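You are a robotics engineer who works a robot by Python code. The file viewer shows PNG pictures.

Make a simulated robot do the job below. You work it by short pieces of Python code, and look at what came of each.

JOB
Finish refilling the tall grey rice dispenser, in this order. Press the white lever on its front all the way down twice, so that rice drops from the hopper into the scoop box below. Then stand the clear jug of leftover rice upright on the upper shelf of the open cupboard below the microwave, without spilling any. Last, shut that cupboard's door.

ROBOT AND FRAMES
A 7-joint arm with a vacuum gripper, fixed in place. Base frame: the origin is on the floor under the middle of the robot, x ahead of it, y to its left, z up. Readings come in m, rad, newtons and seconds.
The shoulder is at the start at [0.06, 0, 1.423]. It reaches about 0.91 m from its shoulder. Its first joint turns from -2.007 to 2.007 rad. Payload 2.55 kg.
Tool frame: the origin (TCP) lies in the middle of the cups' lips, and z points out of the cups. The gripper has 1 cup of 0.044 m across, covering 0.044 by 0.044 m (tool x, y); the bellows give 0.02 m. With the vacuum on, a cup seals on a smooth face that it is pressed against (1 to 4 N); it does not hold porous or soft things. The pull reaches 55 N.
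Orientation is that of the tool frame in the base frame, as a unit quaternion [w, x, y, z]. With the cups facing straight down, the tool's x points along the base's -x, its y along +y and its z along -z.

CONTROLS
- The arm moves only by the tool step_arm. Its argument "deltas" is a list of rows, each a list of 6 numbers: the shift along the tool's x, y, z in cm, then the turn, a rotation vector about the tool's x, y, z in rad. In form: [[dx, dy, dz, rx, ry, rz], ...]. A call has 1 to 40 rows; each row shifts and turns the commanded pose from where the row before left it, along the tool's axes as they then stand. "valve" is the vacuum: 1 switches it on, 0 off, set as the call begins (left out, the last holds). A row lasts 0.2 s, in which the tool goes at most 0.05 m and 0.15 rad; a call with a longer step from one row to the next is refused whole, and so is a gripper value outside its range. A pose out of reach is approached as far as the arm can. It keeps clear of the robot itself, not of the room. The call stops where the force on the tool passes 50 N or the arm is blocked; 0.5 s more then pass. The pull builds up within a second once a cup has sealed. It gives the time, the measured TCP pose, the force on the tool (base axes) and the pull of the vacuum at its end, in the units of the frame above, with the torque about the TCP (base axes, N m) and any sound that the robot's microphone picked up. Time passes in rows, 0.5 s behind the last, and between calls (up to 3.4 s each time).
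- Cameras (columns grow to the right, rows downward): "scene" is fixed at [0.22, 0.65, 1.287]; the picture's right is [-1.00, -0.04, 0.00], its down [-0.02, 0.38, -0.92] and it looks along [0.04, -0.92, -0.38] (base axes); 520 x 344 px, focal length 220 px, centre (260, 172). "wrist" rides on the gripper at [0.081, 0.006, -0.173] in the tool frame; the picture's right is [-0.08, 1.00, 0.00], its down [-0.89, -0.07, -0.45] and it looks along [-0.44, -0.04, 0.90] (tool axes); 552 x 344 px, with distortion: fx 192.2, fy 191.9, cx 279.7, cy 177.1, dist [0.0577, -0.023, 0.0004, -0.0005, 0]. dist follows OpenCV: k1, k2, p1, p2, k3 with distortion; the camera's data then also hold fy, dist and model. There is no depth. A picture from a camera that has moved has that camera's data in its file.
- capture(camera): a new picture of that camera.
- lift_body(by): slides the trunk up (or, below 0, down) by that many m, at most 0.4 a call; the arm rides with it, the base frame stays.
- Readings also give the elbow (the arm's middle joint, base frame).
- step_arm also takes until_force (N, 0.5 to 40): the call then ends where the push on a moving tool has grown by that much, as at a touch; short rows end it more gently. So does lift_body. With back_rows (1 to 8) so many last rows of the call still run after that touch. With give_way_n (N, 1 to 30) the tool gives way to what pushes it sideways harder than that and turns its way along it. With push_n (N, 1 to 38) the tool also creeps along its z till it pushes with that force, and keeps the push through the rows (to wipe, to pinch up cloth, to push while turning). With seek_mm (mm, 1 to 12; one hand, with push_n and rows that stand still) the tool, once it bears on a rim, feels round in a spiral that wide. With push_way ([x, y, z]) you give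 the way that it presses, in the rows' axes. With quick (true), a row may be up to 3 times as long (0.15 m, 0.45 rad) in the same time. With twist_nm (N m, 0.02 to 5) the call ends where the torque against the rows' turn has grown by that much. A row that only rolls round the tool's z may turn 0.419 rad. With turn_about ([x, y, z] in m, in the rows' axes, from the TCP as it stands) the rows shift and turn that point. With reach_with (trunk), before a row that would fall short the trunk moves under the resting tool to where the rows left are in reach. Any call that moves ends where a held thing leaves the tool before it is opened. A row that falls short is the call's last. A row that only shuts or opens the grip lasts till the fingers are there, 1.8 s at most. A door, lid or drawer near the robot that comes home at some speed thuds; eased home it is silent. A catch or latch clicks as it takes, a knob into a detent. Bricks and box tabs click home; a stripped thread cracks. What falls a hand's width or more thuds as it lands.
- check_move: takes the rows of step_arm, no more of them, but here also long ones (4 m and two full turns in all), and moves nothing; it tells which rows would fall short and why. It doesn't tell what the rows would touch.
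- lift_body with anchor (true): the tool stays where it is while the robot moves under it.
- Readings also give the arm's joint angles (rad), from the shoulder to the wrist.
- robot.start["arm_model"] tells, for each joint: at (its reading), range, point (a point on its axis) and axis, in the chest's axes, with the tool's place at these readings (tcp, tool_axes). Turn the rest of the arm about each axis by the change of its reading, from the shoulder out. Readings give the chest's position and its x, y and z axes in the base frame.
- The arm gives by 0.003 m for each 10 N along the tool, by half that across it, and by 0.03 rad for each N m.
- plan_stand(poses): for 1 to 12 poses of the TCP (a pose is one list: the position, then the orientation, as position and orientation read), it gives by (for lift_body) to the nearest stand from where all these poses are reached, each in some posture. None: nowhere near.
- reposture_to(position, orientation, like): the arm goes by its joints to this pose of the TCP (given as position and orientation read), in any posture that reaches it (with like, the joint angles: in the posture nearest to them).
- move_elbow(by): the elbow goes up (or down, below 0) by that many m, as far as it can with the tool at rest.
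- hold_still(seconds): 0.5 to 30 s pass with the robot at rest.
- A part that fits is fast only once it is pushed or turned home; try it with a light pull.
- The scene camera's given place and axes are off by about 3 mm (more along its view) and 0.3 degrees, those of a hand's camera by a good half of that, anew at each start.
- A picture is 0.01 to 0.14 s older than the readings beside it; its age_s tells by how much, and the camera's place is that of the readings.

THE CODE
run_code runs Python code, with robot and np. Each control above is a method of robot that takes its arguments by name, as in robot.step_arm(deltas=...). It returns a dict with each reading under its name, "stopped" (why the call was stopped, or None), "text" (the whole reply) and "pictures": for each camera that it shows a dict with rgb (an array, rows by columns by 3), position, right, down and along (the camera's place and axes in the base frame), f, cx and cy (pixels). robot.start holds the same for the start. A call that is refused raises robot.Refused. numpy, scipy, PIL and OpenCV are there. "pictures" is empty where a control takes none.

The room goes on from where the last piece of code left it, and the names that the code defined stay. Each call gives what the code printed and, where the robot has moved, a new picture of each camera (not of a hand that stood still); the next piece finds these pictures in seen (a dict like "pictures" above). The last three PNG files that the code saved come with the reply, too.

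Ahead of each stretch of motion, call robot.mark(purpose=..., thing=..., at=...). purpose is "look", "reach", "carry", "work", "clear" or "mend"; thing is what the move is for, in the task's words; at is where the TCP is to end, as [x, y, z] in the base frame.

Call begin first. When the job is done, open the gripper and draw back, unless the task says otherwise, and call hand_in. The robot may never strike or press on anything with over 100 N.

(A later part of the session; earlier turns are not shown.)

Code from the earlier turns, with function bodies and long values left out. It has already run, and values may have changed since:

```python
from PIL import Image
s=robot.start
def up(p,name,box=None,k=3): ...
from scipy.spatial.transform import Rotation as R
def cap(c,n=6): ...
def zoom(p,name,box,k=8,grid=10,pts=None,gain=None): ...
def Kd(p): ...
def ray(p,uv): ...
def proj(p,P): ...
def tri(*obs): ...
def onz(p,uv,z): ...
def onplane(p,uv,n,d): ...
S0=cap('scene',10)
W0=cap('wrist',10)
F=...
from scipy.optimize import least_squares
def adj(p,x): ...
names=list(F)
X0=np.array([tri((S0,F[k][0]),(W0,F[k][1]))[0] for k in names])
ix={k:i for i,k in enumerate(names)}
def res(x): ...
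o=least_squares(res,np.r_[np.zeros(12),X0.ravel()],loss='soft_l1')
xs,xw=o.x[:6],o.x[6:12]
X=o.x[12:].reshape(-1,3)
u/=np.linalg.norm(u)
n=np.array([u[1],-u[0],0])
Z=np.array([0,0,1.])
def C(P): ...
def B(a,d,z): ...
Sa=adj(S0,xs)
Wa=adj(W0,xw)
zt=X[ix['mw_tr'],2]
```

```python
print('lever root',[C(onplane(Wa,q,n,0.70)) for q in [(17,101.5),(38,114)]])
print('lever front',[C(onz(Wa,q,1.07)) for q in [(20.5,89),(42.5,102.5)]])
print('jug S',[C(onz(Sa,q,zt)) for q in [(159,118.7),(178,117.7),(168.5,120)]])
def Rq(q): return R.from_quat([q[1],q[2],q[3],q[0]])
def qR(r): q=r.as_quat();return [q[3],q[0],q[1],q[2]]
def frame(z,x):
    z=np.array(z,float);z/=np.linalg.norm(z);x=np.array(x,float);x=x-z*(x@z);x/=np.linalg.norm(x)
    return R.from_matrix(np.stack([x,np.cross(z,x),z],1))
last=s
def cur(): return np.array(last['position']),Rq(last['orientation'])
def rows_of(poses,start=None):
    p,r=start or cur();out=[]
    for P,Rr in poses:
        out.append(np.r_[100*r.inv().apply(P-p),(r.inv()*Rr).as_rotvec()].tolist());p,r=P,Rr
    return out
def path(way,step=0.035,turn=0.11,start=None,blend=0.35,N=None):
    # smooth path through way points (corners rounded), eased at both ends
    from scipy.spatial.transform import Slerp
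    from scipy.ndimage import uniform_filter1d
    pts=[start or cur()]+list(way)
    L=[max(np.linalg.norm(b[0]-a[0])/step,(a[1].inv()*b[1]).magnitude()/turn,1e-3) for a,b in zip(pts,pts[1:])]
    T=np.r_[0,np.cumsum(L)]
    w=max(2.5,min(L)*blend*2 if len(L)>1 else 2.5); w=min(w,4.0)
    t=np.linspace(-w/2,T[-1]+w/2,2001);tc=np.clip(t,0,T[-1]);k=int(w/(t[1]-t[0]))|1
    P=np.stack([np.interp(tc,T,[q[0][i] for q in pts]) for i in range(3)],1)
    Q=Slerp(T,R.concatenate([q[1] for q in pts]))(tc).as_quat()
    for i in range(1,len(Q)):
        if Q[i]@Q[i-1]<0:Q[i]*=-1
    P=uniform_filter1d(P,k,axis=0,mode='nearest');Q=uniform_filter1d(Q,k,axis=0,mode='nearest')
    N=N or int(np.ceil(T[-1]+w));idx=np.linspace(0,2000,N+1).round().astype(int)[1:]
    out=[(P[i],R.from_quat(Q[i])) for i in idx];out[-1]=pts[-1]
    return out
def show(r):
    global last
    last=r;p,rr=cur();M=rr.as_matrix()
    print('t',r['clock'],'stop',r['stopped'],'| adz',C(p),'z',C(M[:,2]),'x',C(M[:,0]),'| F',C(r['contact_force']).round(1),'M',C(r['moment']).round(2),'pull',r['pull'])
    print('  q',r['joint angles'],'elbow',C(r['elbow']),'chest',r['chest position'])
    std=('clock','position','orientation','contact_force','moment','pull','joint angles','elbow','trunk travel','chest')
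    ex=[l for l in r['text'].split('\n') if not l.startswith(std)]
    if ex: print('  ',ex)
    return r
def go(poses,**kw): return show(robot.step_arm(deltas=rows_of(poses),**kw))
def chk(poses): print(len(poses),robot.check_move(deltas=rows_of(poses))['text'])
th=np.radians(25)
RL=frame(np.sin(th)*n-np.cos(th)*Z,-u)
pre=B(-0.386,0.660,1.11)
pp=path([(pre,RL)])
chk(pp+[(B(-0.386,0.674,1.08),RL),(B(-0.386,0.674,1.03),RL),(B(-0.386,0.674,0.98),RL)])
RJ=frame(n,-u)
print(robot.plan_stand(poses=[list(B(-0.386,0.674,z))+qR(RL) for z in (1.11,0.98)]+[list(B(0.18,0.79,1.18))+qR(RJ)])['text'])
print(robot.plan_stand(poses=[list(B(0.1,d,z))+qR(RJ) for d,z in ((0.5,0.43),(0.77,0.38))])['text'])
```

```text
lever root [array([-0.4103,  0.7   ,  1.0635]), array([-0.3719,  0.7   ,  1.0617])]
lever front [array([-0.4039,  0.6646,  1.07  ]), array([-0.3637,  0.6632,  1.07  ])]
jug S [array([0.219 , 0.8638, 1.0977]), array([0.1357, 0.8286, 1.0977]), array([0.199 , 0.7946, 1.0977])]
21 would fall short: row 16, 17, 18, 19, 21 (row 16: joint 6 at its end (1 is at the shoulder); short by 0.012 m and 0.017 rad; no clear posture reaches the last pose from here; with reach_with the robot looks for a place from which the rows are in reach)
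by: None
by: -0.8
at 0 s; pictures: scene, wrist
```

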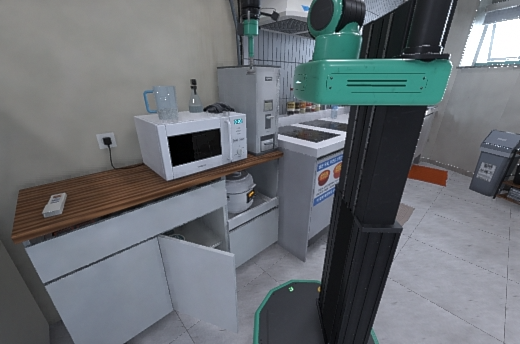

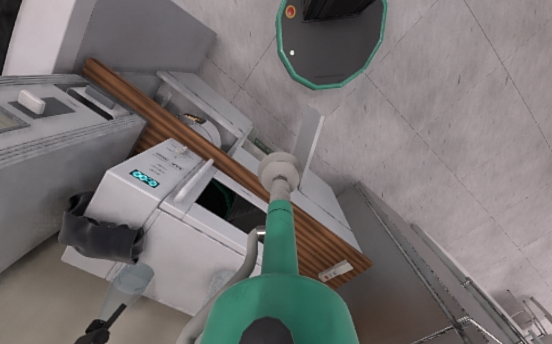

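```python
am=s['arm_model'];q0=np.array(am['at']);lim=np.array(am['range'])
def fk(q,h):
    Rm=np.eye(3);t=np.zeros(3);pts=[]
    for i in range(7):
        p=np.array(am['point'][i]);a=np.array(am['axis'][i]);a=a/np.linalg.norm(a)
        pts.append(Rm@p+t+[0,0,h])
        Ri=R.from_rotvec(a*(q[i]-q0[i])).as_matrix()
        t=Rm@(p-Ri@p)+t;Rm=Rm@Ri
    return Rm@np.array(am['tcp'])+t+[0,0,h],R.from_matrix(Rm@np.array(am['tool_axes']).T),np.array(pts)
def ik(P,Rr,h,qi):
    qi=np.clip(qi,lim[:,0]+1e-3,lim[:,1]-1e-3)
    def f(q):
        p,r,_=fk(q,h);return np.r_[p-P,0.3*(r.inv()*Rr).as_rotvec(),0.002*(q-qi)]
    o=least_squares(f,qi,bounds=(lim[:,0],lim[:,1]));return o.x,np.linalg.norm(o.fun[:6])
def dirn(tilt,yaw): # tilt from straight down, yaw from n towards u
    t,y=np.radians([tilt,yaw]);return np.sin(t)*(np.cos(y)*n+np.sin(y)*u)-np.cos(t)*Z
for tilt,yaw in [(30,-30),(35,-30),(35,-15),(40,-30),(40,-15),(40,0),(45,0),(45,-15),(50,0)]:
    Rr=frame(dirn(tilt,yaw),np.cross(dirn(90,yaw),Z))
    print(tilt,yaw,robot.plan_stand(poses=[list(B(-0.386,0.674,z))+qR(Rr) for z in (1.11,0.98)])['text'])
    for z in (1.11,0.98):
        q,e=ik(B(-0.386,0.674,z),Rr,1.4224,q0);print('   ',q.round(2),round(e,4))
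print(ik(B(0.18,0.79,1.18),RJ,1.4224,q0))
print(robot.plan_stand(poses=[list(B(0.18,d,1.18))+qR(RJ) for d in (0.5,0.81)])['text'])
```

```text
30 -30 by: None
    [ 1.4   1.56 -0.21  0.58  0.07  0.69 -1.7 ] 0.0003
    [ 1.4   1.9  -0.22  0.34  0.08  0.57 -1.71] 0.0205
35 -30 by: None
    [ 1.4   1.42 -0.17  0.84  0.12  0.44 -1.76] 0.0001
    [ 1.4   1.92 -0.22  0.34  0.11  0.48 -1.74] 0.0081
35 -15 by: None
    [ 1.46  1.49 -0.18  0.71  0.43  0.59 -2.28] 0.0001
    [ 1.46  1.92 -0.22  0.34 -2.7  -0.55  0.85] 0.0164
40 -30 by: -0.1
    [ 1.4   1.38 -0.2   1.04 -2.86 -0.24  1.23] 0.0014
    [ 1.41  1.81 -0.22  0.6  -2.86 -0.25  1.23] 0.0031
40 -15 by: None
    [ 1.48  1.43 -0.19  0.91 -2.45 -0.43  0.58] 0.0003
    [ 1.47  1.93 -0.22  0.36 -2.54 -0.49  0.69] 0.0069
40 0 by: None
    [ 1.54  1.64 -0.21  0.5   0.67  0.78 -2.71] 0.0002
    [ 1.53  1.94 -0.22  0.34 -2.37 -0.64  0.31] 0.0269
45 0 by: None
    [ 1.56  1.56 -0.2   0.72 -2.22 -0.67  0.17] 0.0004
    [ 1.55  1.96 -0.22  0.34 -2.21 -0.62  0.16] 0.022
45 -15 by: -0.2
    [ 1.49  1.39 -0.18  1.03 -2.04 -0.35  0.18] 0.0003
    [ 1.49  1.89 -0.21  0.49 -2.21 -0.38  0.35] 0.0011
50 0 by: None
    [ 1.58  1.53 -0.19  0.82 -1.98 -0.64 -0.08] 0.0003
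    [ 1.57  1.99 -0.22  0.34 -2.03 -0.62 -0.01] 0.0191
(array([ 0.50213456,  1.36741171,  0.05192833,  1.23427807,  0.31748412,
       -1.10377428, -1.71776202]), np.float64(6.359231215302384e-05))
by: -0.2
at 0 s; pictures: scene, wrist
```

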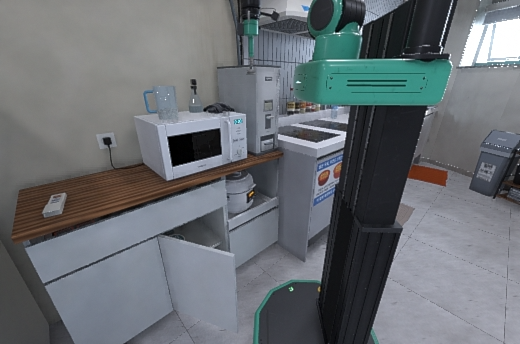

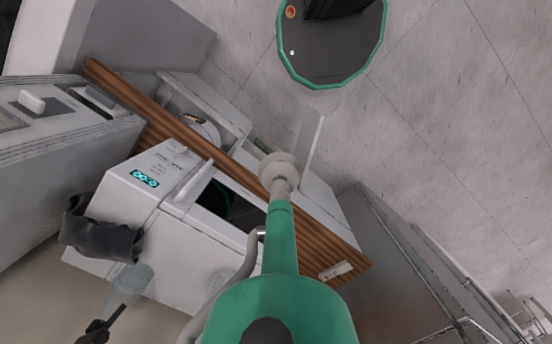

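```python
def tool(tilt,yaw,roll=0):
    return frame(dirn(tilt,yaw),np.cross(dirn(90,yaw),Z))*R.from_rotvec([0,0,np.radians(roll)])
RL=tool(76,-8)
h=1.4224-0.2
qg,e=ik(B(-0.38,0.635,1.115),RL,h,np.array([1.4,1.0,0,1.5,-0.5,-0.8,-1.2]));print(qg.round(2),e)
for z in (1.11,1.02):
    print(*[np.round(v,3) for v in ik(B(-0.386,0.686,z),RL,h,qg)])
print(robot.plan_stand(poses=[list(B(-0.386,0.686,z+0.2))+qR(RL) for z in (1.12,1.06,1.0)])['text'])
for t in np.linspace(0,1,11):
    q=q0+(qg-q0)*t;p,r,pts=fk(q,h);print(round(t,1),C(p),C(r.as_matrix()[:,2]),C(pts[5]))
```

```text
[ 1.65  0.92 -0.05  1.53 -1.04 -0.84 -0.93] 2.6242533687960558e-05
[ 1.583  1.062 -0.099  1.335 -1.065 -0.746 -0.831] 0.0
[ 1.583  1.254 -0.067  1.22  -0.969 -0.805 -0.965] 0.0
by: -0.1
0.0 [0.0079 0.3975 1.1004] [-0.0011  0.0018 -1.    ] [0.0081 0.397  1.3734]
0.1 [-0.0493  0.4528  1.0921] [-0.0992  0.1461 -0.9843] [-0.0223  0.4129  1.3608]
0.2 [-0.107   0.502   1.0897] [-0.19    0.2808 -0.9408] [-0.0552  0.4253  1.3466]
0.3 [-0.1626  0.5446  1.0919] [-0.2659  0.4052 -0.8747] [-0.09    0.434   1.3307]
0.4 [-0.214   0.5802  1.097 ] [-0.3213  0.5189 -0.7921] [-0.1264  0.4386  1.3133]
0.5 [-0.2598  0.6087  1.1035] [-0.3523  0.6221 -0.6992] [-0.1636  0.4388  1.2944]
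0.6 [-0.2987  0.6297  1.1098] [-0.3571  0.7144 -0.6018] [-0.2013  0.4346  1.2741]
0.7 [-0.3302  0.643   1.1148] [-0.3356  0.7955 -0.5045] [-0.2387  0.4258  1.2526]
0.8 [-0.3541  0.6485  1.1176] [-0.2894  0.8645 -0.411 ] [-0.2752  0.4125  1.2298]
0.9 [-0.3706  0.6459  1.1176] [-0.2213  0.9201 -0.3233] [-0.3102  0.3947  1.2059]
1.0 [-0.38   0.635  1.115] [-0.1351  0.9609 -0.2419] [-0.3432  0.3727  1.1811]
at 0 s; pictures: scene, wrist
```

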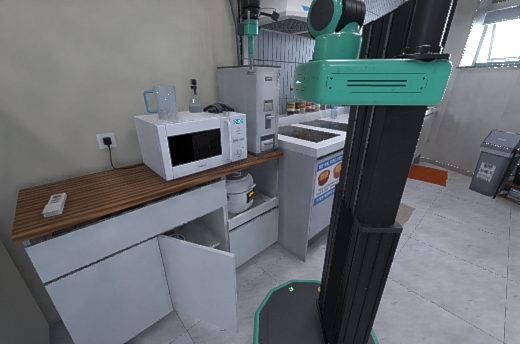

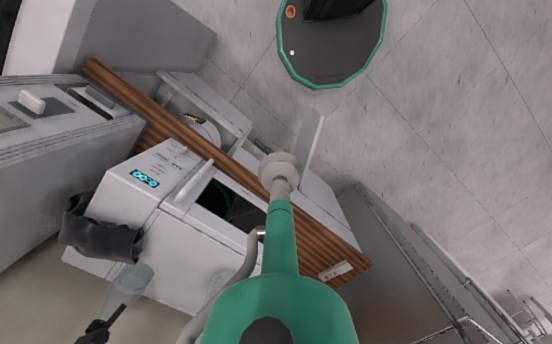

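```python
RL=tool(76,-14)
pre=B(-0.376,0.640,1.115)
robot.mark(purpose='reach',thing='white lever of the rice dispenser',at=pre.tolist())
show(robot.lift_body(by=-0.2))
def ease(N,ramp=0.25):
    t=(np.arange(N*50)+.5)/(N*50);v=np.minimum(1,np.minimum(t,1-t)/ramp);c=np.cumsum(v)/v.sum();return c[49::50]
h=last['chest position'][2];qa=np.array(last['joint angles'])
qg,e=ik(pre,RL,h,qg);print(qg.round(2))
pp=[]
for t in ease(20):
    q=qa+(qg-qa)*t;t5=np.clip((t-0.5)/0.5,0,1)**2
    q[4]=qa[4]+(qg[4]-qa[4])*t5;q[6]+=(qg[4]-qa[4])*(t-t5)*0.8
    p,r,_=fk(q,h);pp.append((p,r))
pp[-1]=(pre,RL)
rw=np.array(rows_of(pp));print(np.linalg.norm(rw[:,:3],axis=1).round(1),np.linalg.norm(rw[:,3:],axis=1).round(3))
print(np.array([C(p) for p,r in pp]))
chk(pp)
W1=cap('wrist');S1=cap('scene')
```

```text
t 3.0 stop None | adz [0.0081 0.3975 1.1009] z [-0.0014  0.0014 -1.    ] x [-0.7052 -0.709  -0.    ] | F [-0.3  0.8  0.4] M [ 0.01 -0.01  0.03] pull 0.0
  q [0.88, 0.183, -0.091, 2.101, -0.002, 0.946, -0.878] elbow [0.0351 0.1224 1.5269] chest [-0.0004, 0.0002, 1.2233]
[ 1.59  0.87 -0.03  1.6  -0.82 -0.78 -1.07]
[0.5 1.3 2.2 3.  3.9 4.3 4.3 4.3 4.2 4.2 4.1 3.9 3.5 2.8 1.9 0.8 0.3 0.7
 0.6 0.2] [0.011 0.03  0.049 0.069 0.089 0.1   0.1   0.102 0.103 0.104 0.107 0.108
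 0.107 0.104 0.104 0.097 0.083 0.065 0.042 0.015]
[[ 5.7000e-03  4.0170e-01  1.1015e+00]
 [-7.0000e-04  4.1270e-01  1.0991e+00]
 [-1.2000e-02  4.3080e-01  1.0955e+00]
 [-2.9400e-02  4.5520e-01  1.0913e+00]
 [-5.4100e-02  4.8500e-01  1.0873e+00]
 [-8.4300e-02  5.1550e-01  1.0846e+00]
 [-1.1730e-01  5.4290e-01  1.0838e+00]
 [-1.5260e-01  5.6670e-01  1.0847e+00]
 [-1.8970e-01  5.8650e-01  1.0873e+00]
 [-2.2830e-01  6.0210e-01  1.0914e+00]
 [-2.6760e-01  6.1330e-01  1.0969e+00]
 [-3.0540e-01  6.2090e-01  1.1036e+00]
 [-3.3910e-01  6.2620e-01  1.1110e+00]
 [-3.6590e-01  6.3060e-01  1.1183e+00]
 [-3.8360e-01  6.3490e-01  1.1237e+00]
 [-3.9000e-01  6.3840e-01  1.1254e+00]
 [-3.8800e-01  6.4030e-01  1.1234e+00]
 [-3.8260e-01  6.4070e-01  1.1196e+00]
 [-3.7790e-01  6.4030e-01  1.1163e+00]
 [-3.7600e-01  6.4000e-01  1.1150e+00]]
20 every row is in reach
at 3 s; pictures: scene, wrist
```

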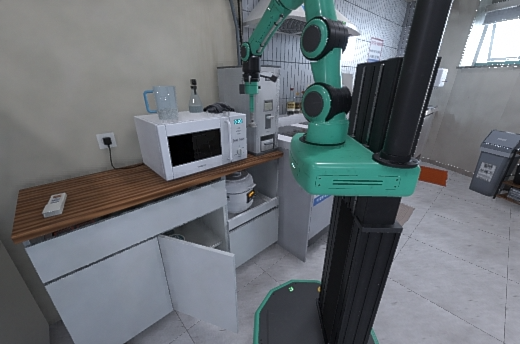

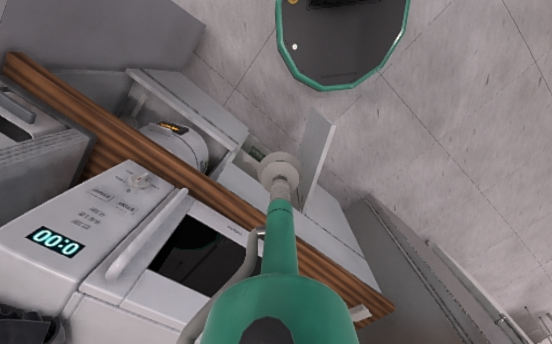

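```python
def bez(P,t):
    P=[np.array(p,float) for p in P]
    while len(P)>1:P=[a*(1-t)+b*t for a,b in zip(P,P[1:])]
    return P[0]
p0=cur()[0]
pp=[(bez([p0,B(-0.14,0.60,1.11),pre],t),r) for t,(p,r) in zip(ease(20),pp)]
q=qa
for P,r in pp:
    q,e=ik(P,r,h,q);print(q.round(2),end=' ')
txt=robot.check_move(deltas=rows_of(pp))['text'];print(txt)
```

```text
[ 0.88  0.18 -0.09  2.1  -0.    0.93 -0.88] [ 0.9   0.18 -0.09  2.1  -0.    0.9  -0.9 ] [ 0.92  0.19 -0.09  2.1  -0.    0.85 -0.93] [ 0.95  0.19 -0.08  2.09 -0.    0.78 -0.96] [ 0.98  0.2  -0.08  2.09 -0.01  0.68 -1.  ] [ 1.02  0.21 -0.07  2.09 -0.02  0.57 -1.04] [ 1.05  0.22 -0.06  2.09 -0.05  0.44 -1.05] [ 1.08  0.24 -0.04  2.09 -0.11  0.31 -1.03] [ 1.1   0.26 -0.01  2.07 -0.28  0.18 -0.9 ] [ 1.12  0.06  0.45  1.81 -0.69  0.12 -0.53] [ 1.15 -0.19  0.99  1.44 -0.96  0.12 -0.31] [ 1.17 -0.31  1.35  1.14 -1.22  0.13 -0.11] [ 1.21 -0.31  1.51  0.95 -1.89  0.12  0.48] [ 1.26 -0.28  1.66  0.75 -2.63  0.13  1.15] [ 1.29 -0.16  1.66  0.63 -2.86  0.18  1.32] [ 1.3  -0.03  1.66  0.46 -2.86  0.18  1.27] [ 1.32  0.09  1.66  0.27 -2.86  0.11  1.24] [ 1.34  0.23  1.66  0.03 -2.86  0.    1.21] [ 1.58  0.34  1.62  0.03 -1.33 -0.53 -0.42] [ 1.59  0.36  1.59  0.04 -1.35 -0.56 -0.41] would fall short: row 15, 16, 17, 18, 19 (row 15: joint 3, 5 at its end (1 is at the shoulder); short by 0.02 m and 0.07 rad; another posture of the arm reaches the last pose; with reach_with the robot looks for a place from which the rows are in reach)
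at 3 s; pictures: scene, wrist
```

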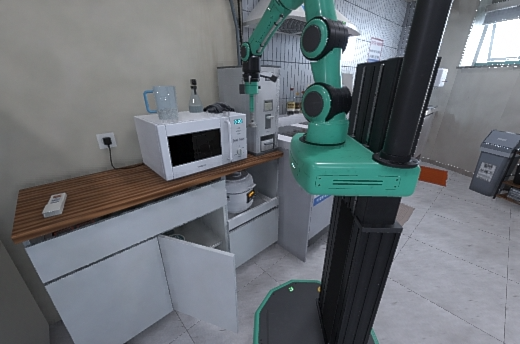

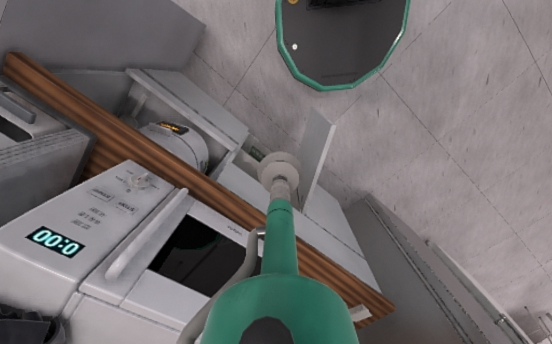

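```python
def radial(P):
    c=C(np.array(P)-[0.06,0,0]);return np.degrees(np.arctan2(c[0],c[1]))
roll0=np.degrees((tool(0.001,radial(p0)).inv()*cur()[1]).as_rotvec()[2]);print(roll0)
pp=[]
for t in ease(21):
    P=bez([p0,B(-0.15,0.60,1.11),pre],t)
    pp.append((P,tool(76*t,radial(P)+(-14-radial(pre))*np.clip((t-0.55)/0.45,0,1)**2,roll0*(1-t))))
q=qa
for P,r in pp:
    q,e=ik(P,r,h,q);print(q.round(2))
rw=np.array(rows_of(pp));print(np.linalg.norm(rw[:,:3],axis=1).max(),np.linalg.norm(rw[:,3:],axis=1).max())
txt=robot.check_move(deltas=rows_of(pp))['text'];print(txt)
if 'every row' in txt and abs(q[4])<1.2:
    go(pp,valve=0)
    W2=cap('wrist');S2=cap('scene')
    zoom(W2,'a.png',(180,70,420,260),6)
    zoom(S2,'b.png',(240,80,320,160),12)
```

```text
39.638068169703104
[ 0.89  0.19 -0.09  2.1  -0.    0.94 -0.88]
[ 0.9   0.19 -0.09  2.1  -0.    0.91 -0.9 ]
[ 0.92  0.19 -0.09  2.09 -0.    0.88 -0.92]
[ 0.95  0.2  -0.09  2.08 -0.    0.82 -0.95]
[ 0.98  0.21 -0.08  2.07 -0.    0.74 -0.98]
[ 1.02  0.23 -0.08  2.06 -0.    0.65 -1.03]
[ 1.06  0.25 -0.07  2.05 -0.    0.55 -1.07]
[ 1.09  0.27 -0.06  2.04 -0.    0.45 -1.11]
[ 1.12  0.29 -0.05  2.03 -0.    0.34 -1.16]
[ 1.15  0.32 -0.04  2.02 -0.    0.22 -1.2 ]
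[ 1.18  0.35 -0.02  2.   -0.    0.11 -1.24]
[ 1.21  0.42 -0.07  2.02 -0.13 -0.01 -1.16]
[ 1.25  0.46 -0.06  1.99 -0.19 -0.13 -1.16]
[ 1.3   0.52 -0.05  1.96 -0.27 -0.25 -1.16]
[ 1.36  0.58 -0.04  1.92 -0.38 -0.37 -1.15]
[ 1.42  0.65 -0.04  1.86 -0.49 -0.5  -1.13]
[ 1.48  0.72 -0.04  1.79 -0.6  -0.6  -1.12]
[ 1.53  0.79 -0.04  1.73 -0.7  -0.68 -1.1 ]
[ 1.56  0.84 -0.05  1.67 -0.77 -0.74 -1.08]
[ 1.58  0.88 -0.05  1.63 -0.81 -0.77 -1.07]
[ 1.59  0.89 -0.06  1.62 -0.82 -0.78 -1.07]
3.066587848402957 0.10654891920902898
every row is in reach
t 8.3 stop None | adz [-0.3754  0.6405  1.1154] z [-0.2309  0.942  -0.2437] x [-0.971 -0.239 -0.004] | F [0.3 0.8 0.4] M [0.01 0.01 0.01] pull 0.0
  q [1.59, 0.827, 0.061, 1.553, -0.833, -0.775, -1.056] elbow [-0.1437  0.2215  1.4004] chest [-0.0011, -0.0018, 1.2227]
   ["joints allow a turn about the tool's z of: [4.014, -1.92]"]
at 8 s; pictures: scene, wrist, a.png, b.png
```

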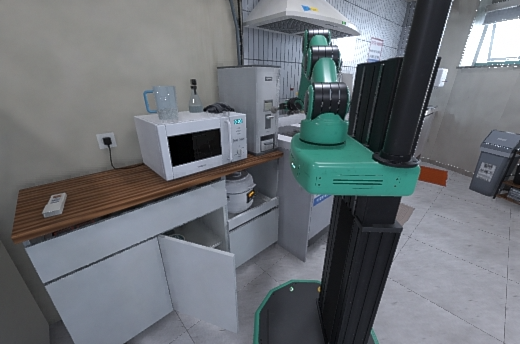

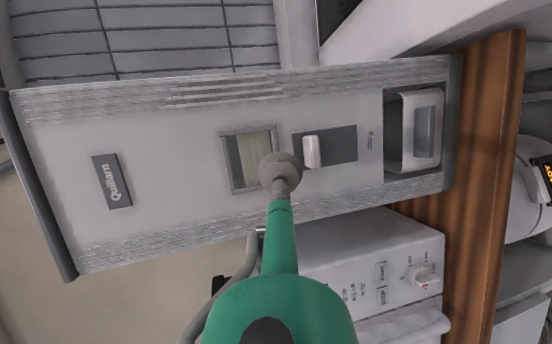

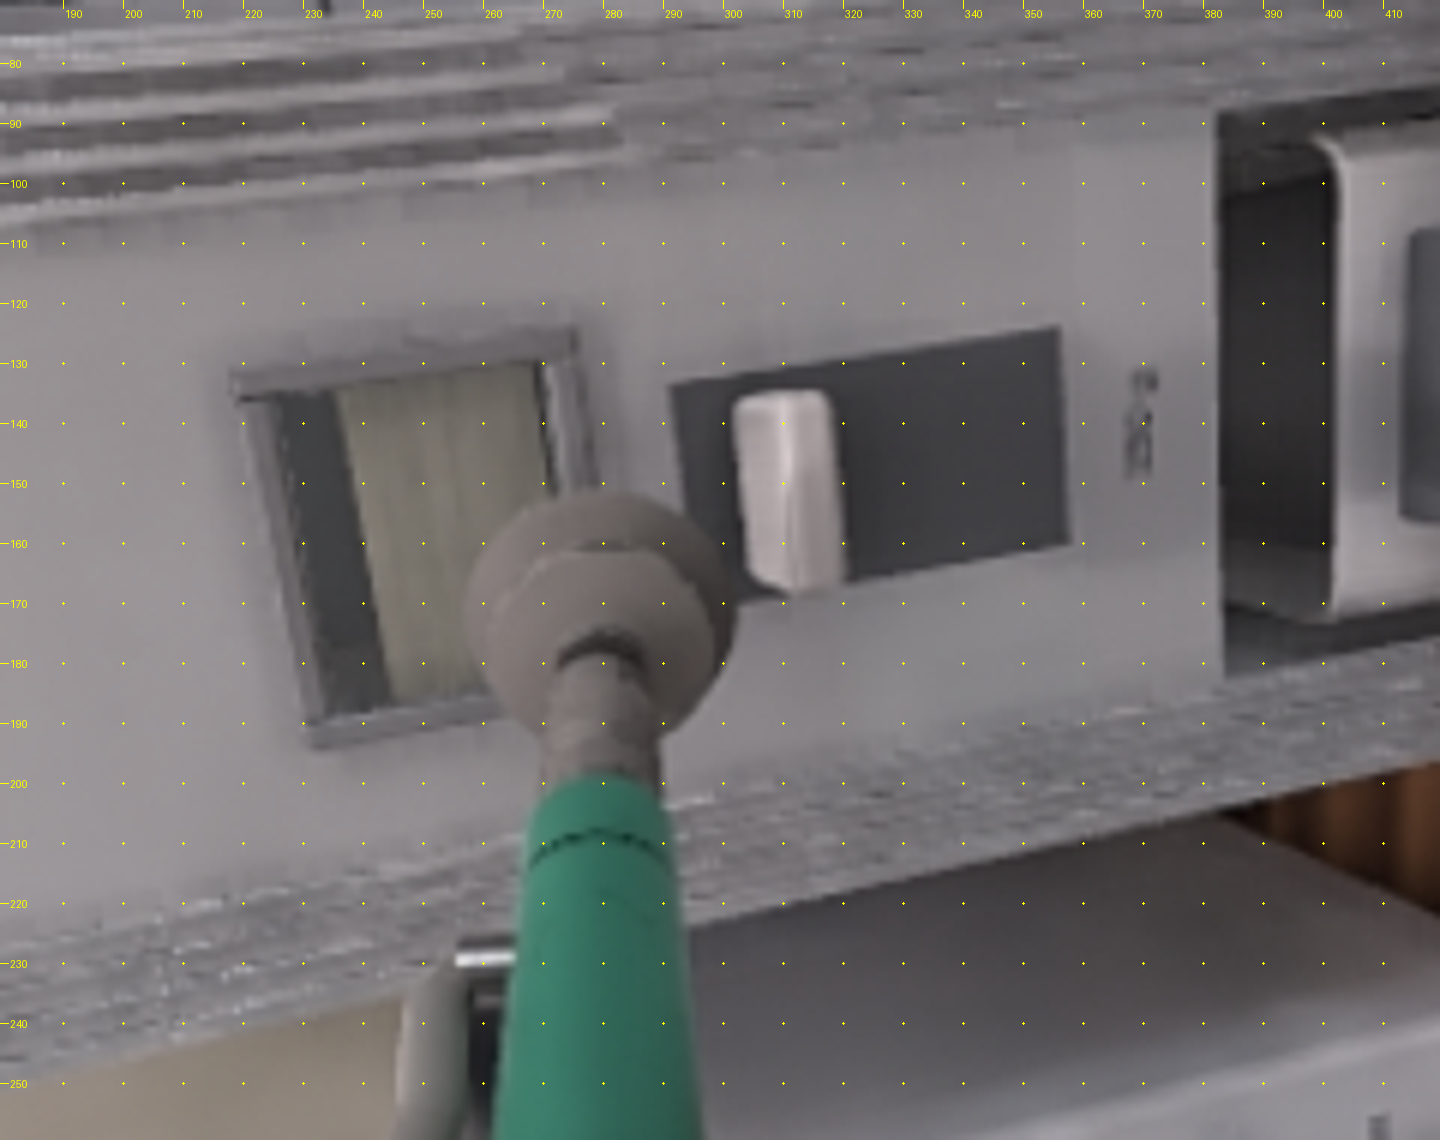

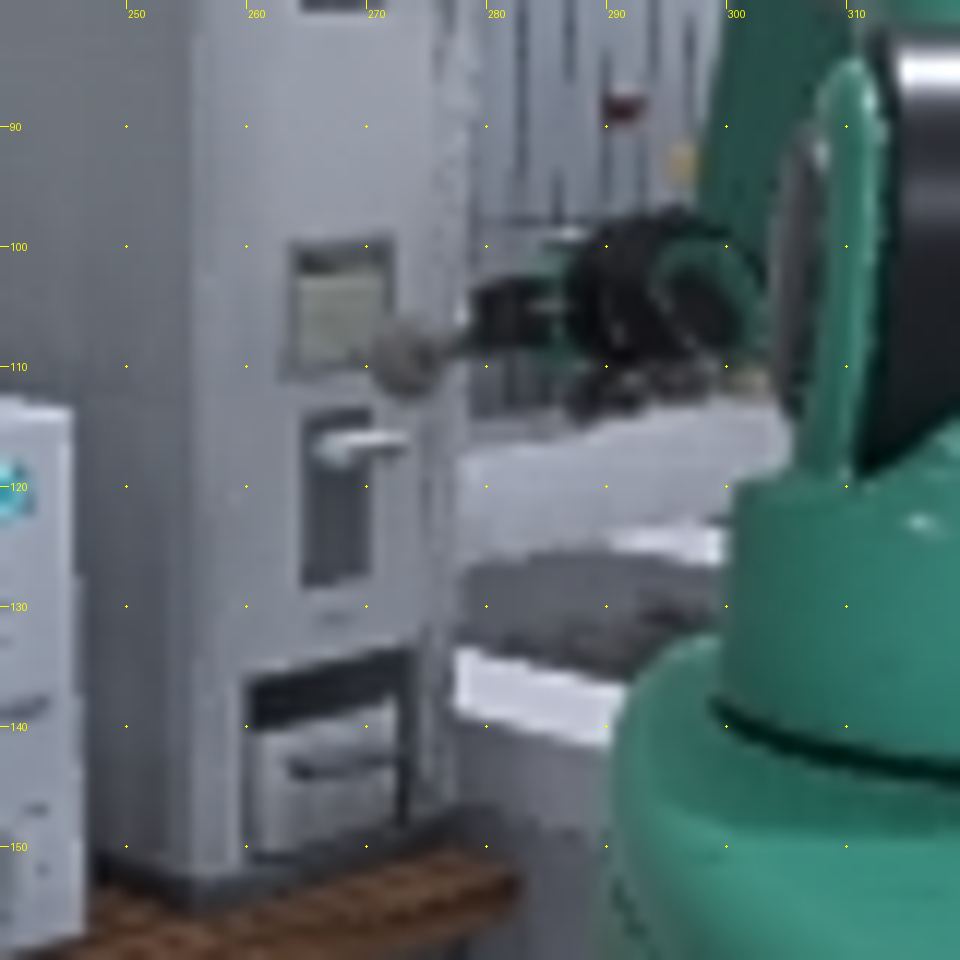

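```python
W2a=adj(W2,xw)
G={'slot_tr':((7,102.3),(290.7,133.5)),'slot_br':((53,96.5),(356,123.7)),'slot_bl':((75.5,111),(358,160)),'box_tr':((53,84),(382,88)),'box_tl':((108,120),(383.5,182.5)),
'lever_fr':((20.5,89),(310,134.5)),'lever_fl':((42.5,102.5),(312,168.5)),'lever_rr':((17,101.5),(301.5,136.5)),'lever_rl':((38,114),(304,165)),'win_bl':((30,125),(281,186))}
for k,(a,b) in G.items():
    P,e=tri((Wa,a),(W2a,b));print(k,C(P),e)
print(proj(Sa,last['position']))
print([C(onplane(W2a,q,n,0.697)) for q in [(275,123),(218,131),(230,194)]])
```

```text
slot_tr [-0.4122  0.7004  1.08  ] [array([-0.3, -0. ]), array([0.2, 0.1])]
slot_br [-0.4124  0.6994  0.9886] [array([-0.,  0.]), array([0., 0.])]
slot_bl [-0.363   0.6989  0.9888] [array([ 0.3, -0.1]), array([-0.3, -0.1])]
box_tr [-0.4531  0.7014  0.9461] [array([-0.5,  0.1]), array([0.7, 0.2])]
box_tl [-0.3214  0.7005  0.9472] [array([-0.1,  0. ]), array([0.2, 0.1])]
lever_fr [-0.4081  0.6683  1.0664] [array([-0.6, -0. ]), array([0.6, 0.3])]
lever_fl [-0.3681  0.6674  1.0673] [array([-1.5,  0.1]), array([1.6, 0.8])]
lever_rr [-0.4067  0.6964  1.0677] [array([-0.1, -0. ]), array([0.1, 0. ])]
lever_rl [-0.3689  0.6964  1.0675] [array([-1.,  0.]), array([0.9, 0.5])]
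win_bl [-0.3471  0.6961  1.1028] [array([-0.5,  0. ]), array([0.4, 0.2])]
[[273.14361464 109.01159064]]
[array([-0.4276,  0.697 ,  1.0995]), array([-0.4268,  0.697 ,  1.1675]), array([-0.3498,  0.697 ,  1.1687])]
at 8 s; pictures: none, as the robot has not moved
```

```python
top=B(-0.388,0.684,1.097)
robot.mark(purpose='reach',thing='white lever of the rice dispenser',at=top.tolist())
p0=cur()[0]
go([(bez([p0,B(-0.386,0.680,1.112),top],t),RL) for t in ease(5)])
def line(P,step,Rr=None,start=None):
    from scipy.spatial.transform import Slerp
    p,r=start or cur();Rr=r if Rr is None else Rr;N=max(1,int(np.ceil(np.linalg.norm(P-p)/step)));sl=Slerp([0,1],R.concatenate([r,Rr]))
    return [(p+(P-p)*t,sl(t)) for t in np.linspace(0,1,N+1)[1:]]
robot.mark(purpose='work',thing='white lever, first press all the way down',at=B(-0.388,0.684,1.033).tolist())
if np.linalg.norm(last['contact_force'])<3:
    go(line(B(-0.388,0.684,1.052),0.005,RL),until_force=20)
W3=cap('wrist',2);zoom(W3,'a.png',(160,70,400,260),5)
```

```text
t 9.5 stop None | adz [-0.3883  0.6839  1.0961] z [-0.2414  0.9406 -0.2388] x [-9.686e-01 -2.486e-01  1.000e-04] | F [-0.1 -0.4  0.1] M [-0.03 -0.03  0.  ] pull 0.0
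  q [1.545, 0.983, 0.026, 1.356, -0.824, -0.702, -1.016] elbow [-0.1536  0.2452  1.362 ] chest [-0.0009, -0.0022, 1.2227]
   ["joints allow a turn about the tool's z of: [4.014, -1.92]"]
t 11.8 stop None | adz [-0.3893  0.6834  1.057 ] z [-0.2372  0.9427 -0.2348] x [-0.9701 -0.2426  0.0063] | F [ 0.5 -0.9  5.8] M [0.01 0.04 0.02] pull 0.0
  q [1.546, 1.068, 0.051, 1.299, -0.787, -0.742, -1.073] elbow [-0.1593  0.2551  1.337 ] chest [-0.0013, -0.0013, 1.2228]
   ["joints allow a turn about the tool's z of: [4.014, -1.92]"]
at 12 s; pictures: scene, wrist, a.png
```

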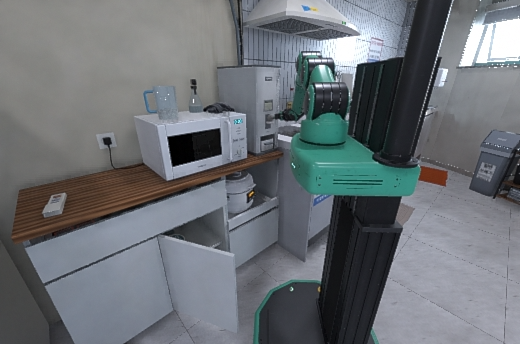

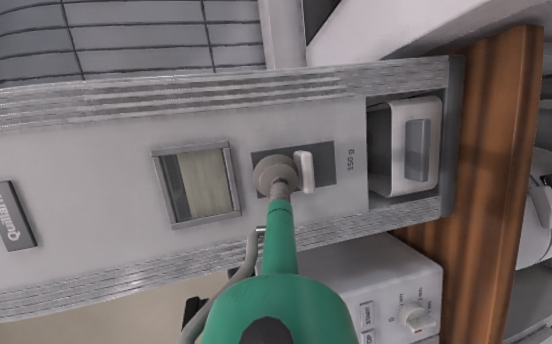

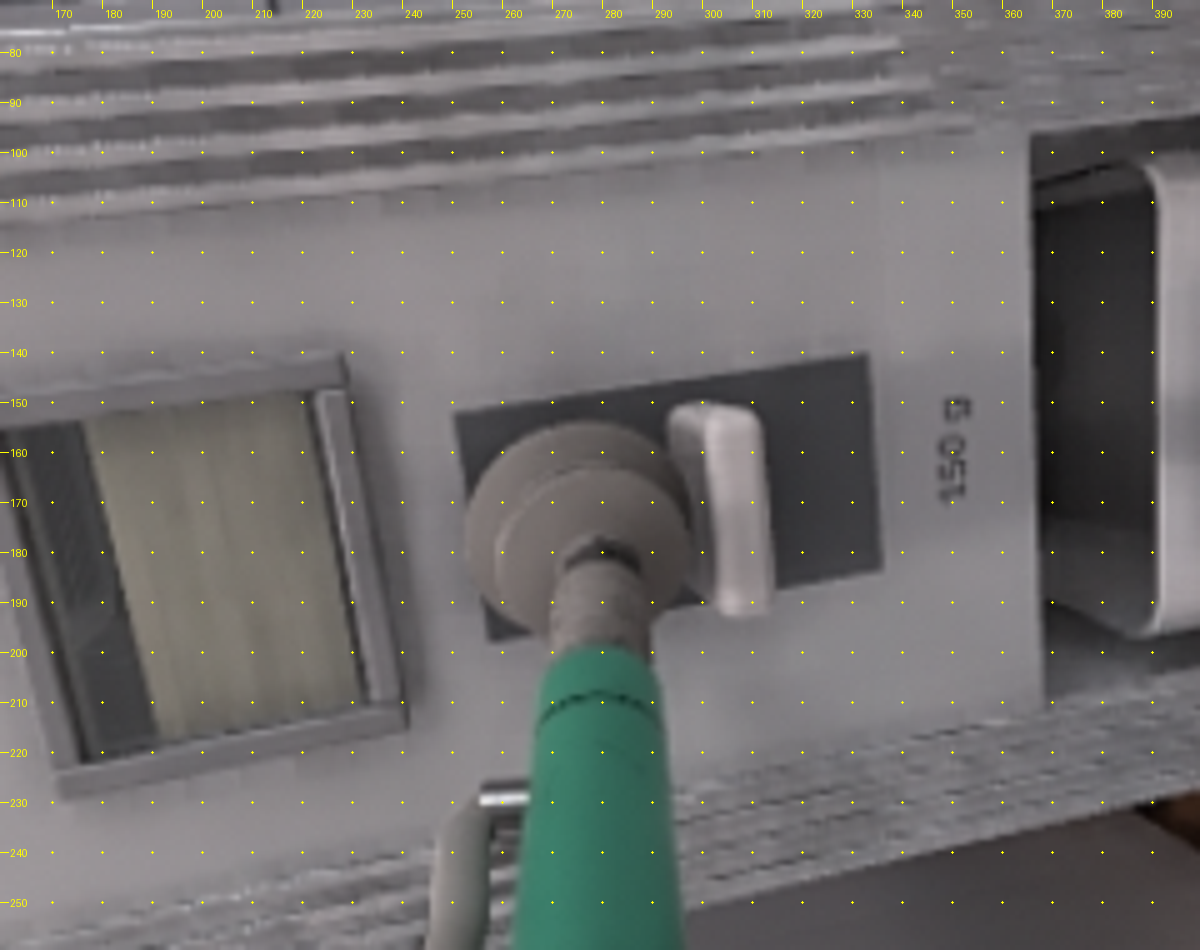

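```python
def shift(v,N,**kw):
    d=(100*cur()[1].inv().apply(v)/N).tolist()+[0,0,0]
    return show(robot.step_arm(deltas=[d]*N,**kw))
print('lever',C(onplane(adj(W3,xw),(302,172),n,0.668)))
shift(-0.04*Z,20,until_force=8)
W4=cap('wrist',2);zoom(W4,'a.png',(140,70,400,260),5)
```

```text
lever [-0.39    0.668   1.0388]
t 15.5 stop stopped in row 16: the force on the tool changed by as much as was asked; the commanded pose now lies on the row's line, as far along as the tool got | adz [-0.3891  0.6875  1.0421] z [-0.2357  0.947  -0.2182] x [-0.9708 -0.2398  0.0078] | F [ 0.8 -0.7  6.5] M [ 0.05  0.04 -0.02] pull 0.0
  q [1.545, 1.117, 0.061, 1.251, -0.764, -0.766, -1.1] elbow [-0.1655  0.2587  1.3175] chest [-0.0016, -0.0002, 1.2231]
   ["joints allow a turn about the tool's z of: [4.014, -1.92]", 'heard: thud', "stopped in row 16: the force on the tool changed by as much as was asked; the commanded pose now lies on the row's line, as far along as the tool got"]
at 15 s; pictures: scene, wrist, a.png
```

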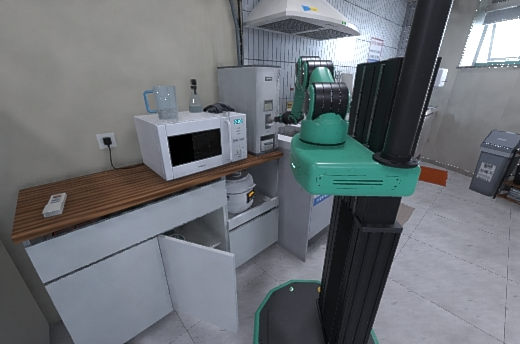

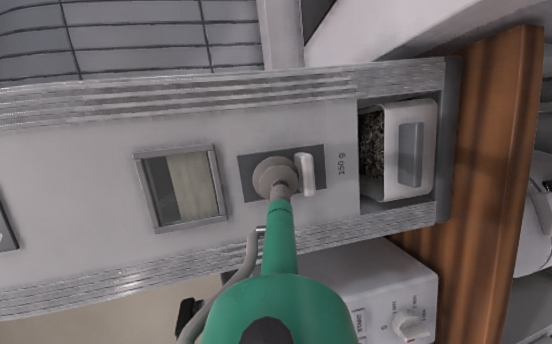

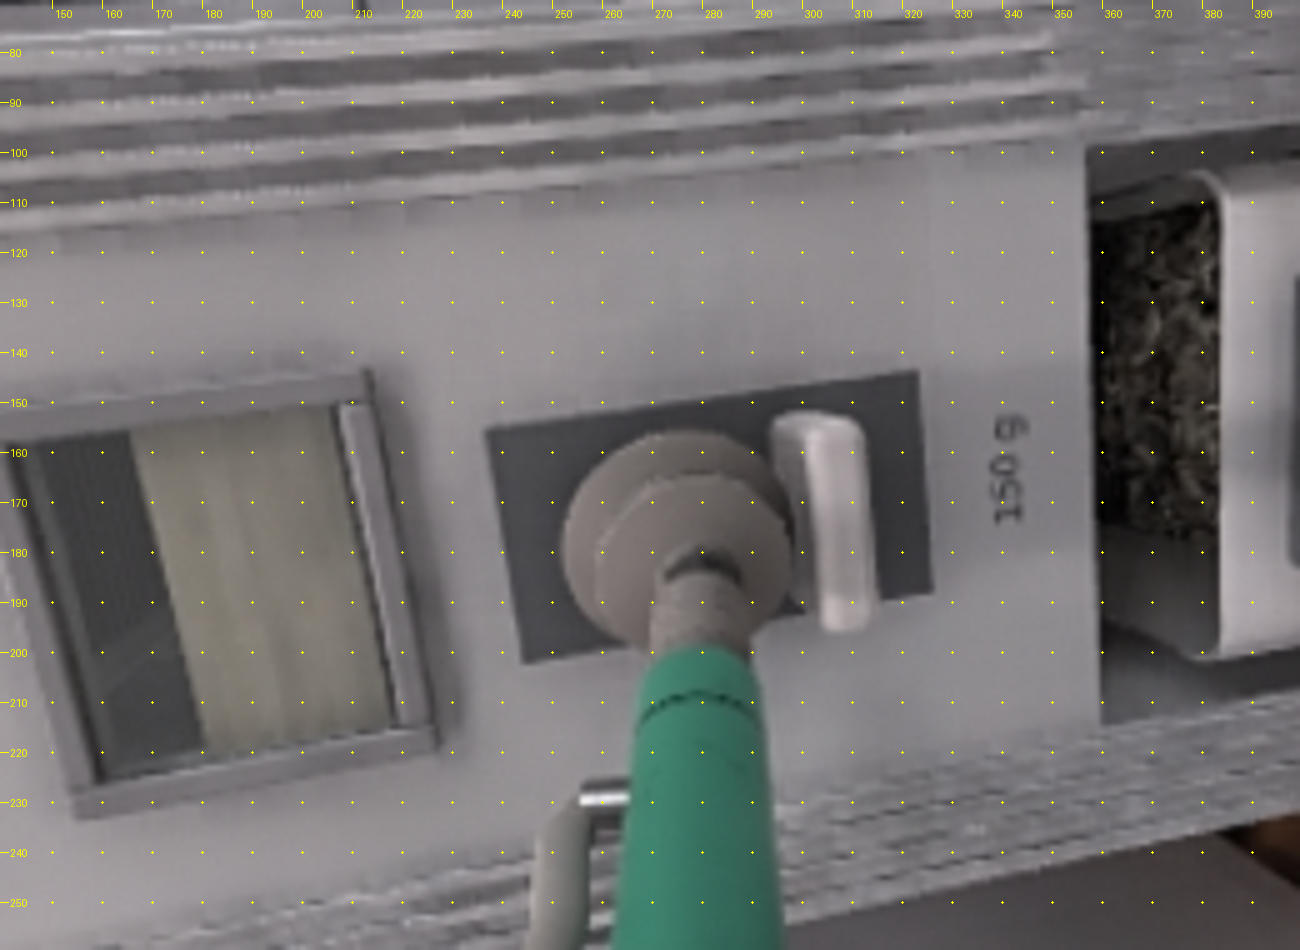

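```python
print('lever',C(onplane(adj(W4,xw),(302.5,174),n,0.668)))
def srows(vs,Rr): return [(100*Rr.inv().apply(v)).tolist()+[0,0,0] for v in vs]
robot.mark(purpose='work',thing='white lever, let it rise between the presses',at=top.tolist())
e_=np.diff(np.r_[0,ease(6)])
show(robot.step_arm(deltas=srows([(0.055*Z-0.001*n)*k for k in e_],RL)))
W5=cap('wrist',4);zoom(W5,'a.png',(190,70,450,260),5)
print(proj(adj(W5,xw),[B(-0.408,0.668,1.0665),B(-0.368,0.668,1.0665)]))
```

```text
lever [-0.3904  0.668   1.0257]
t 16.9 stop None | adz [-0.3898  0.6859  1.0902] z [-0.2377  0.9447 -0.2262] x [-0.9701 -0.2426  0.0059] | F [0.4 0.4 1.6] M [ 0.01  0.01 -0.01] pull 0.1
  q [1.545, 0.997, 0.052, 1.325, -0.813, -0.721, -1.033] elbow [-0.1543  0.2496  1.3569] chest [-0.0018, -0.0011, 1.2234]
   ["joints allow a turn about the tool's z of: [4.014, -1.92]"]
[[305.50822963 150.95630348]
 [309.53848581 192.95927204]]
at 17 s; pictures: scene, wrist, a.png
```

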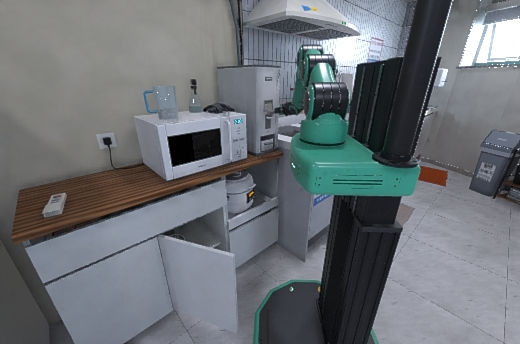

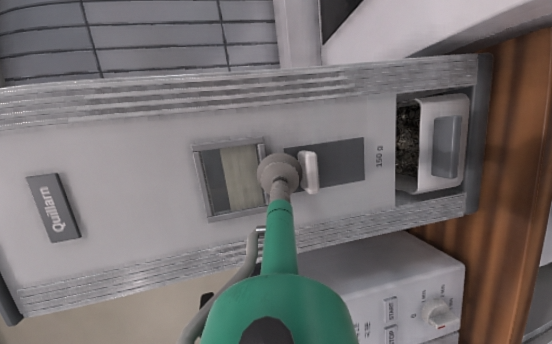

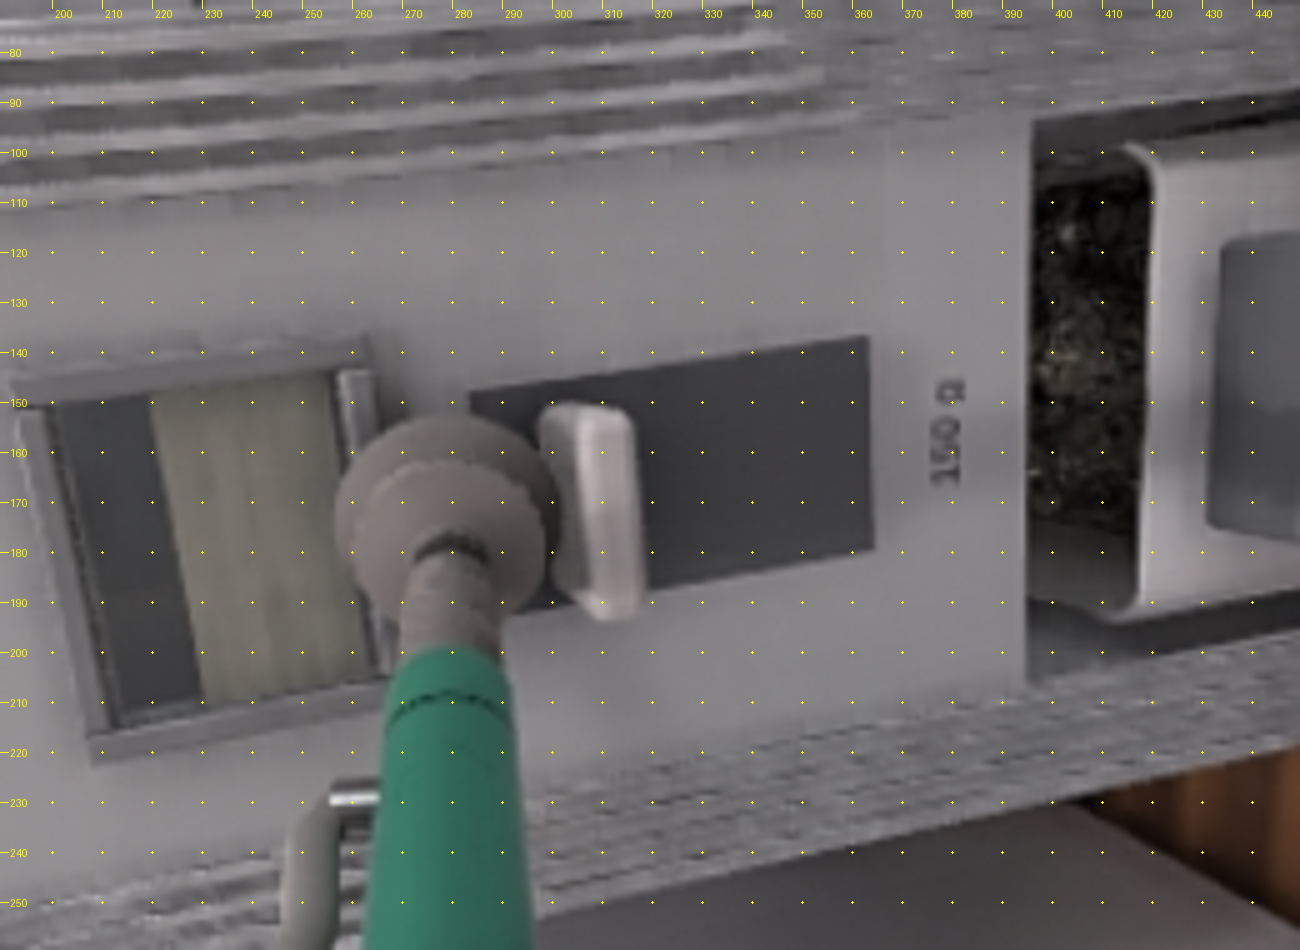

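```python
robot.mark(purpose='work',thing='white lever, second press all the way down',at=B(-0.388,0.684,1.033).tolist())
show(robot.step_arm(deltas=srows([-0.005*Z]*11+[-0.002*Z]*14,RL),until_force=14))
W6=cap('wrist',4);zoom(W6,'a.png',(140,70,400,260),5)
```

```text
t 21.4 stop stopped in row 20: the force on the tool changed by as much as was asked; the commanded pose now lies on the row's line, as far along as the tool got | adz [-0.3915  0.688   1.0407] z [-0.2376  0.9502 -0.2015] x [-0.9708 -0.2394  0.0155] | F [ 1.8 -1.3  7. ] M [ 0.09  0.08 -0.02] pull 0.1
  q [1.545, 1.124, 0.082, 1.222, -0.756, -0.78, -1.112] elbow [-0.1625  0.2623  1.312 ] chest [-0.0002, 0.0004, 1.2219]
   ["joints allow a turn about the tool's z of: [4.014, -1.92]", 'heard: thud', "stopped in row 20: the force on the tool changed by as much as was asked; the commanded pose now lies on the row's line, as far along as the tool got"]
at 22 s; pictures: scene, wrist, a.png
```

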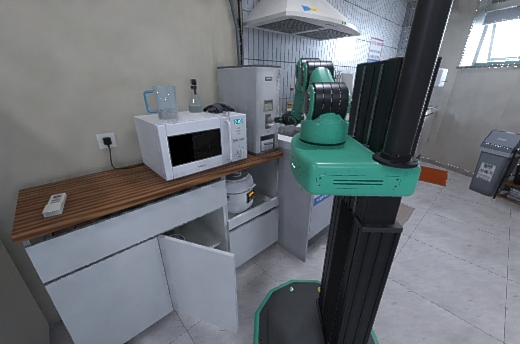

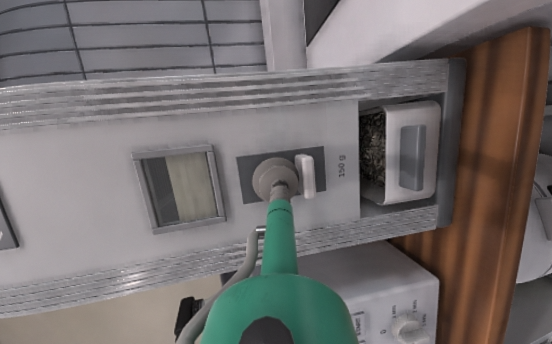

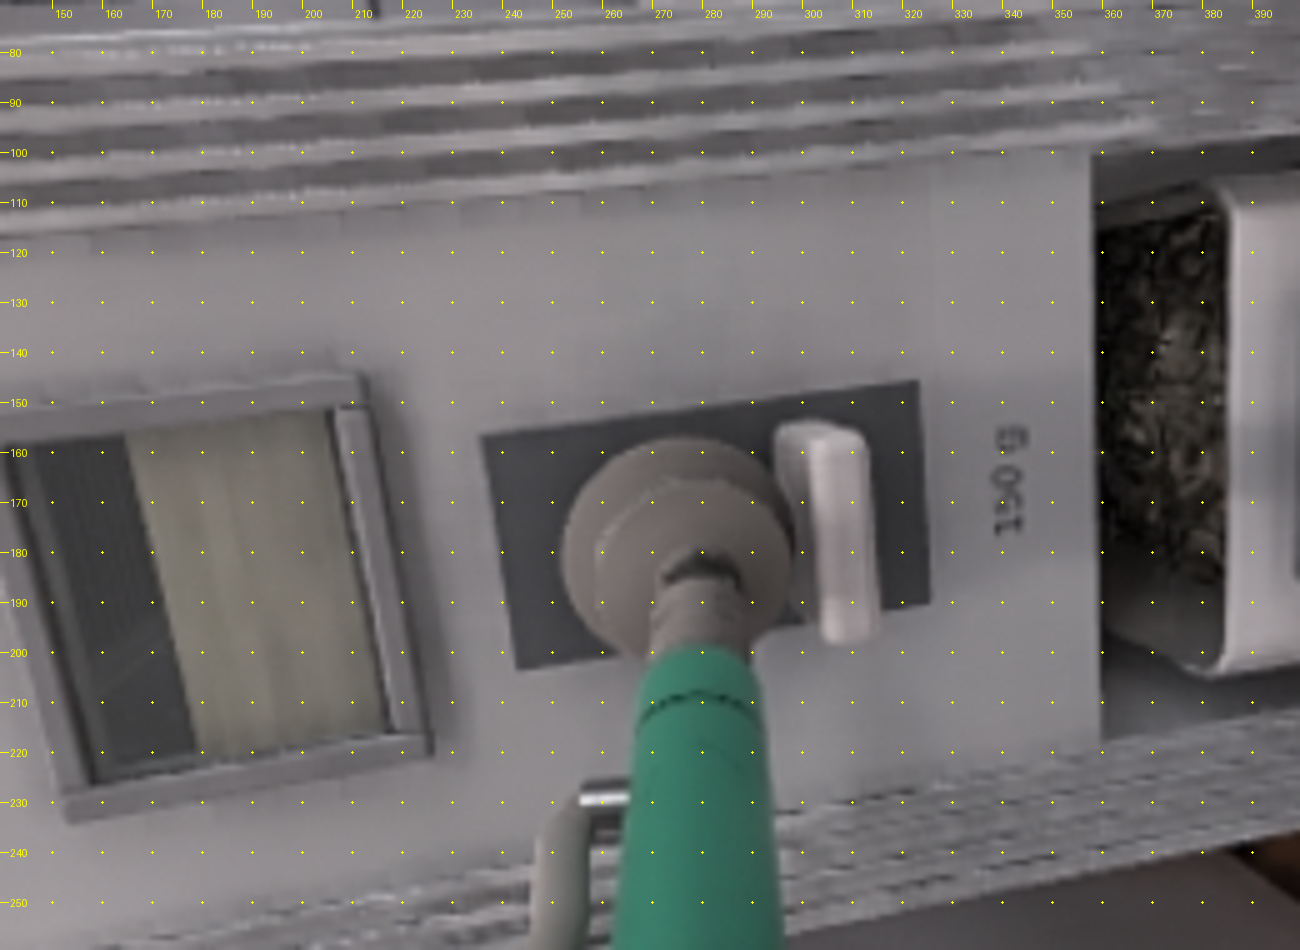

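```python
W6=cap('wrist',8)
zoom(W4,'a.png',(345,90,450,225),7,gain=(0,120));zoom(W6,'b.png',(345,90,450,225),7,gain=(0,120));zoom(W3,'c.png',(345,90,450,225),7,gain=(0,120))
def cat(names,out):
    ims=[Image.open(x).copy() for x in names];W=sum(i.width for i in ims);o=Image.new('RGB',(W,max(i.height for i in ims)));x=0
    for i in ims:o.paste(i,(x,0));x+=i.width
    import os
    for x in names: os.remove(x)
    o.save(out)
cat(['c.png','a.png','b.png'],'d.png')
def ring(a,d,z,r,N=48): return np.array([B(a+r*np.cos(t),d+r*np.sin(t),z) for t in np.linspace(0,2*np.pi,N)])
def rayaxis(p,uv,a,d):
    o,v=ray(p,uv);c=B(a,d,0);t=((c-o)[:2]@v[:2])/(v[:2]@v[:2]);P=o+t*v;return np.linalg.norm((P-c)[:2]),P[2]
def rj(x):
    a,d,r0,r1=x
    r=[rayaxis(Sa,q,a,d)[0]-r0 for q in [(158.7,118),(177.8,117.5)]]+[rayaxis(Sa,q,a,d)[0]-r1 for q in [(152,86),(174.7,86)]]
    r+=[np.linalg.norm(onz(Wa,q,zt)-B(a,d,zt))-r0 for q in [(213,276),(219,271),(227,269.5),(234,270.5)]]
    return r
o=least_squares(rj,[0.18,0.84,0.045,0.05]);print(o.x,o.fun.round(4),rayaxis(Sa,(163,85.5),*o.x[:2]))
```

```text
[0.18247332 0.83410656 0.04471129 0.05011837] [ 0.0003 -0.0003 -0.0004  0.0004  0.0004 -0.0005 -0.0003  0.0005] (np.float64(0.001640892239487123), np.float64(1.2532957373190958))
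at 22 s; pictures: none, as the robot has not moved
```

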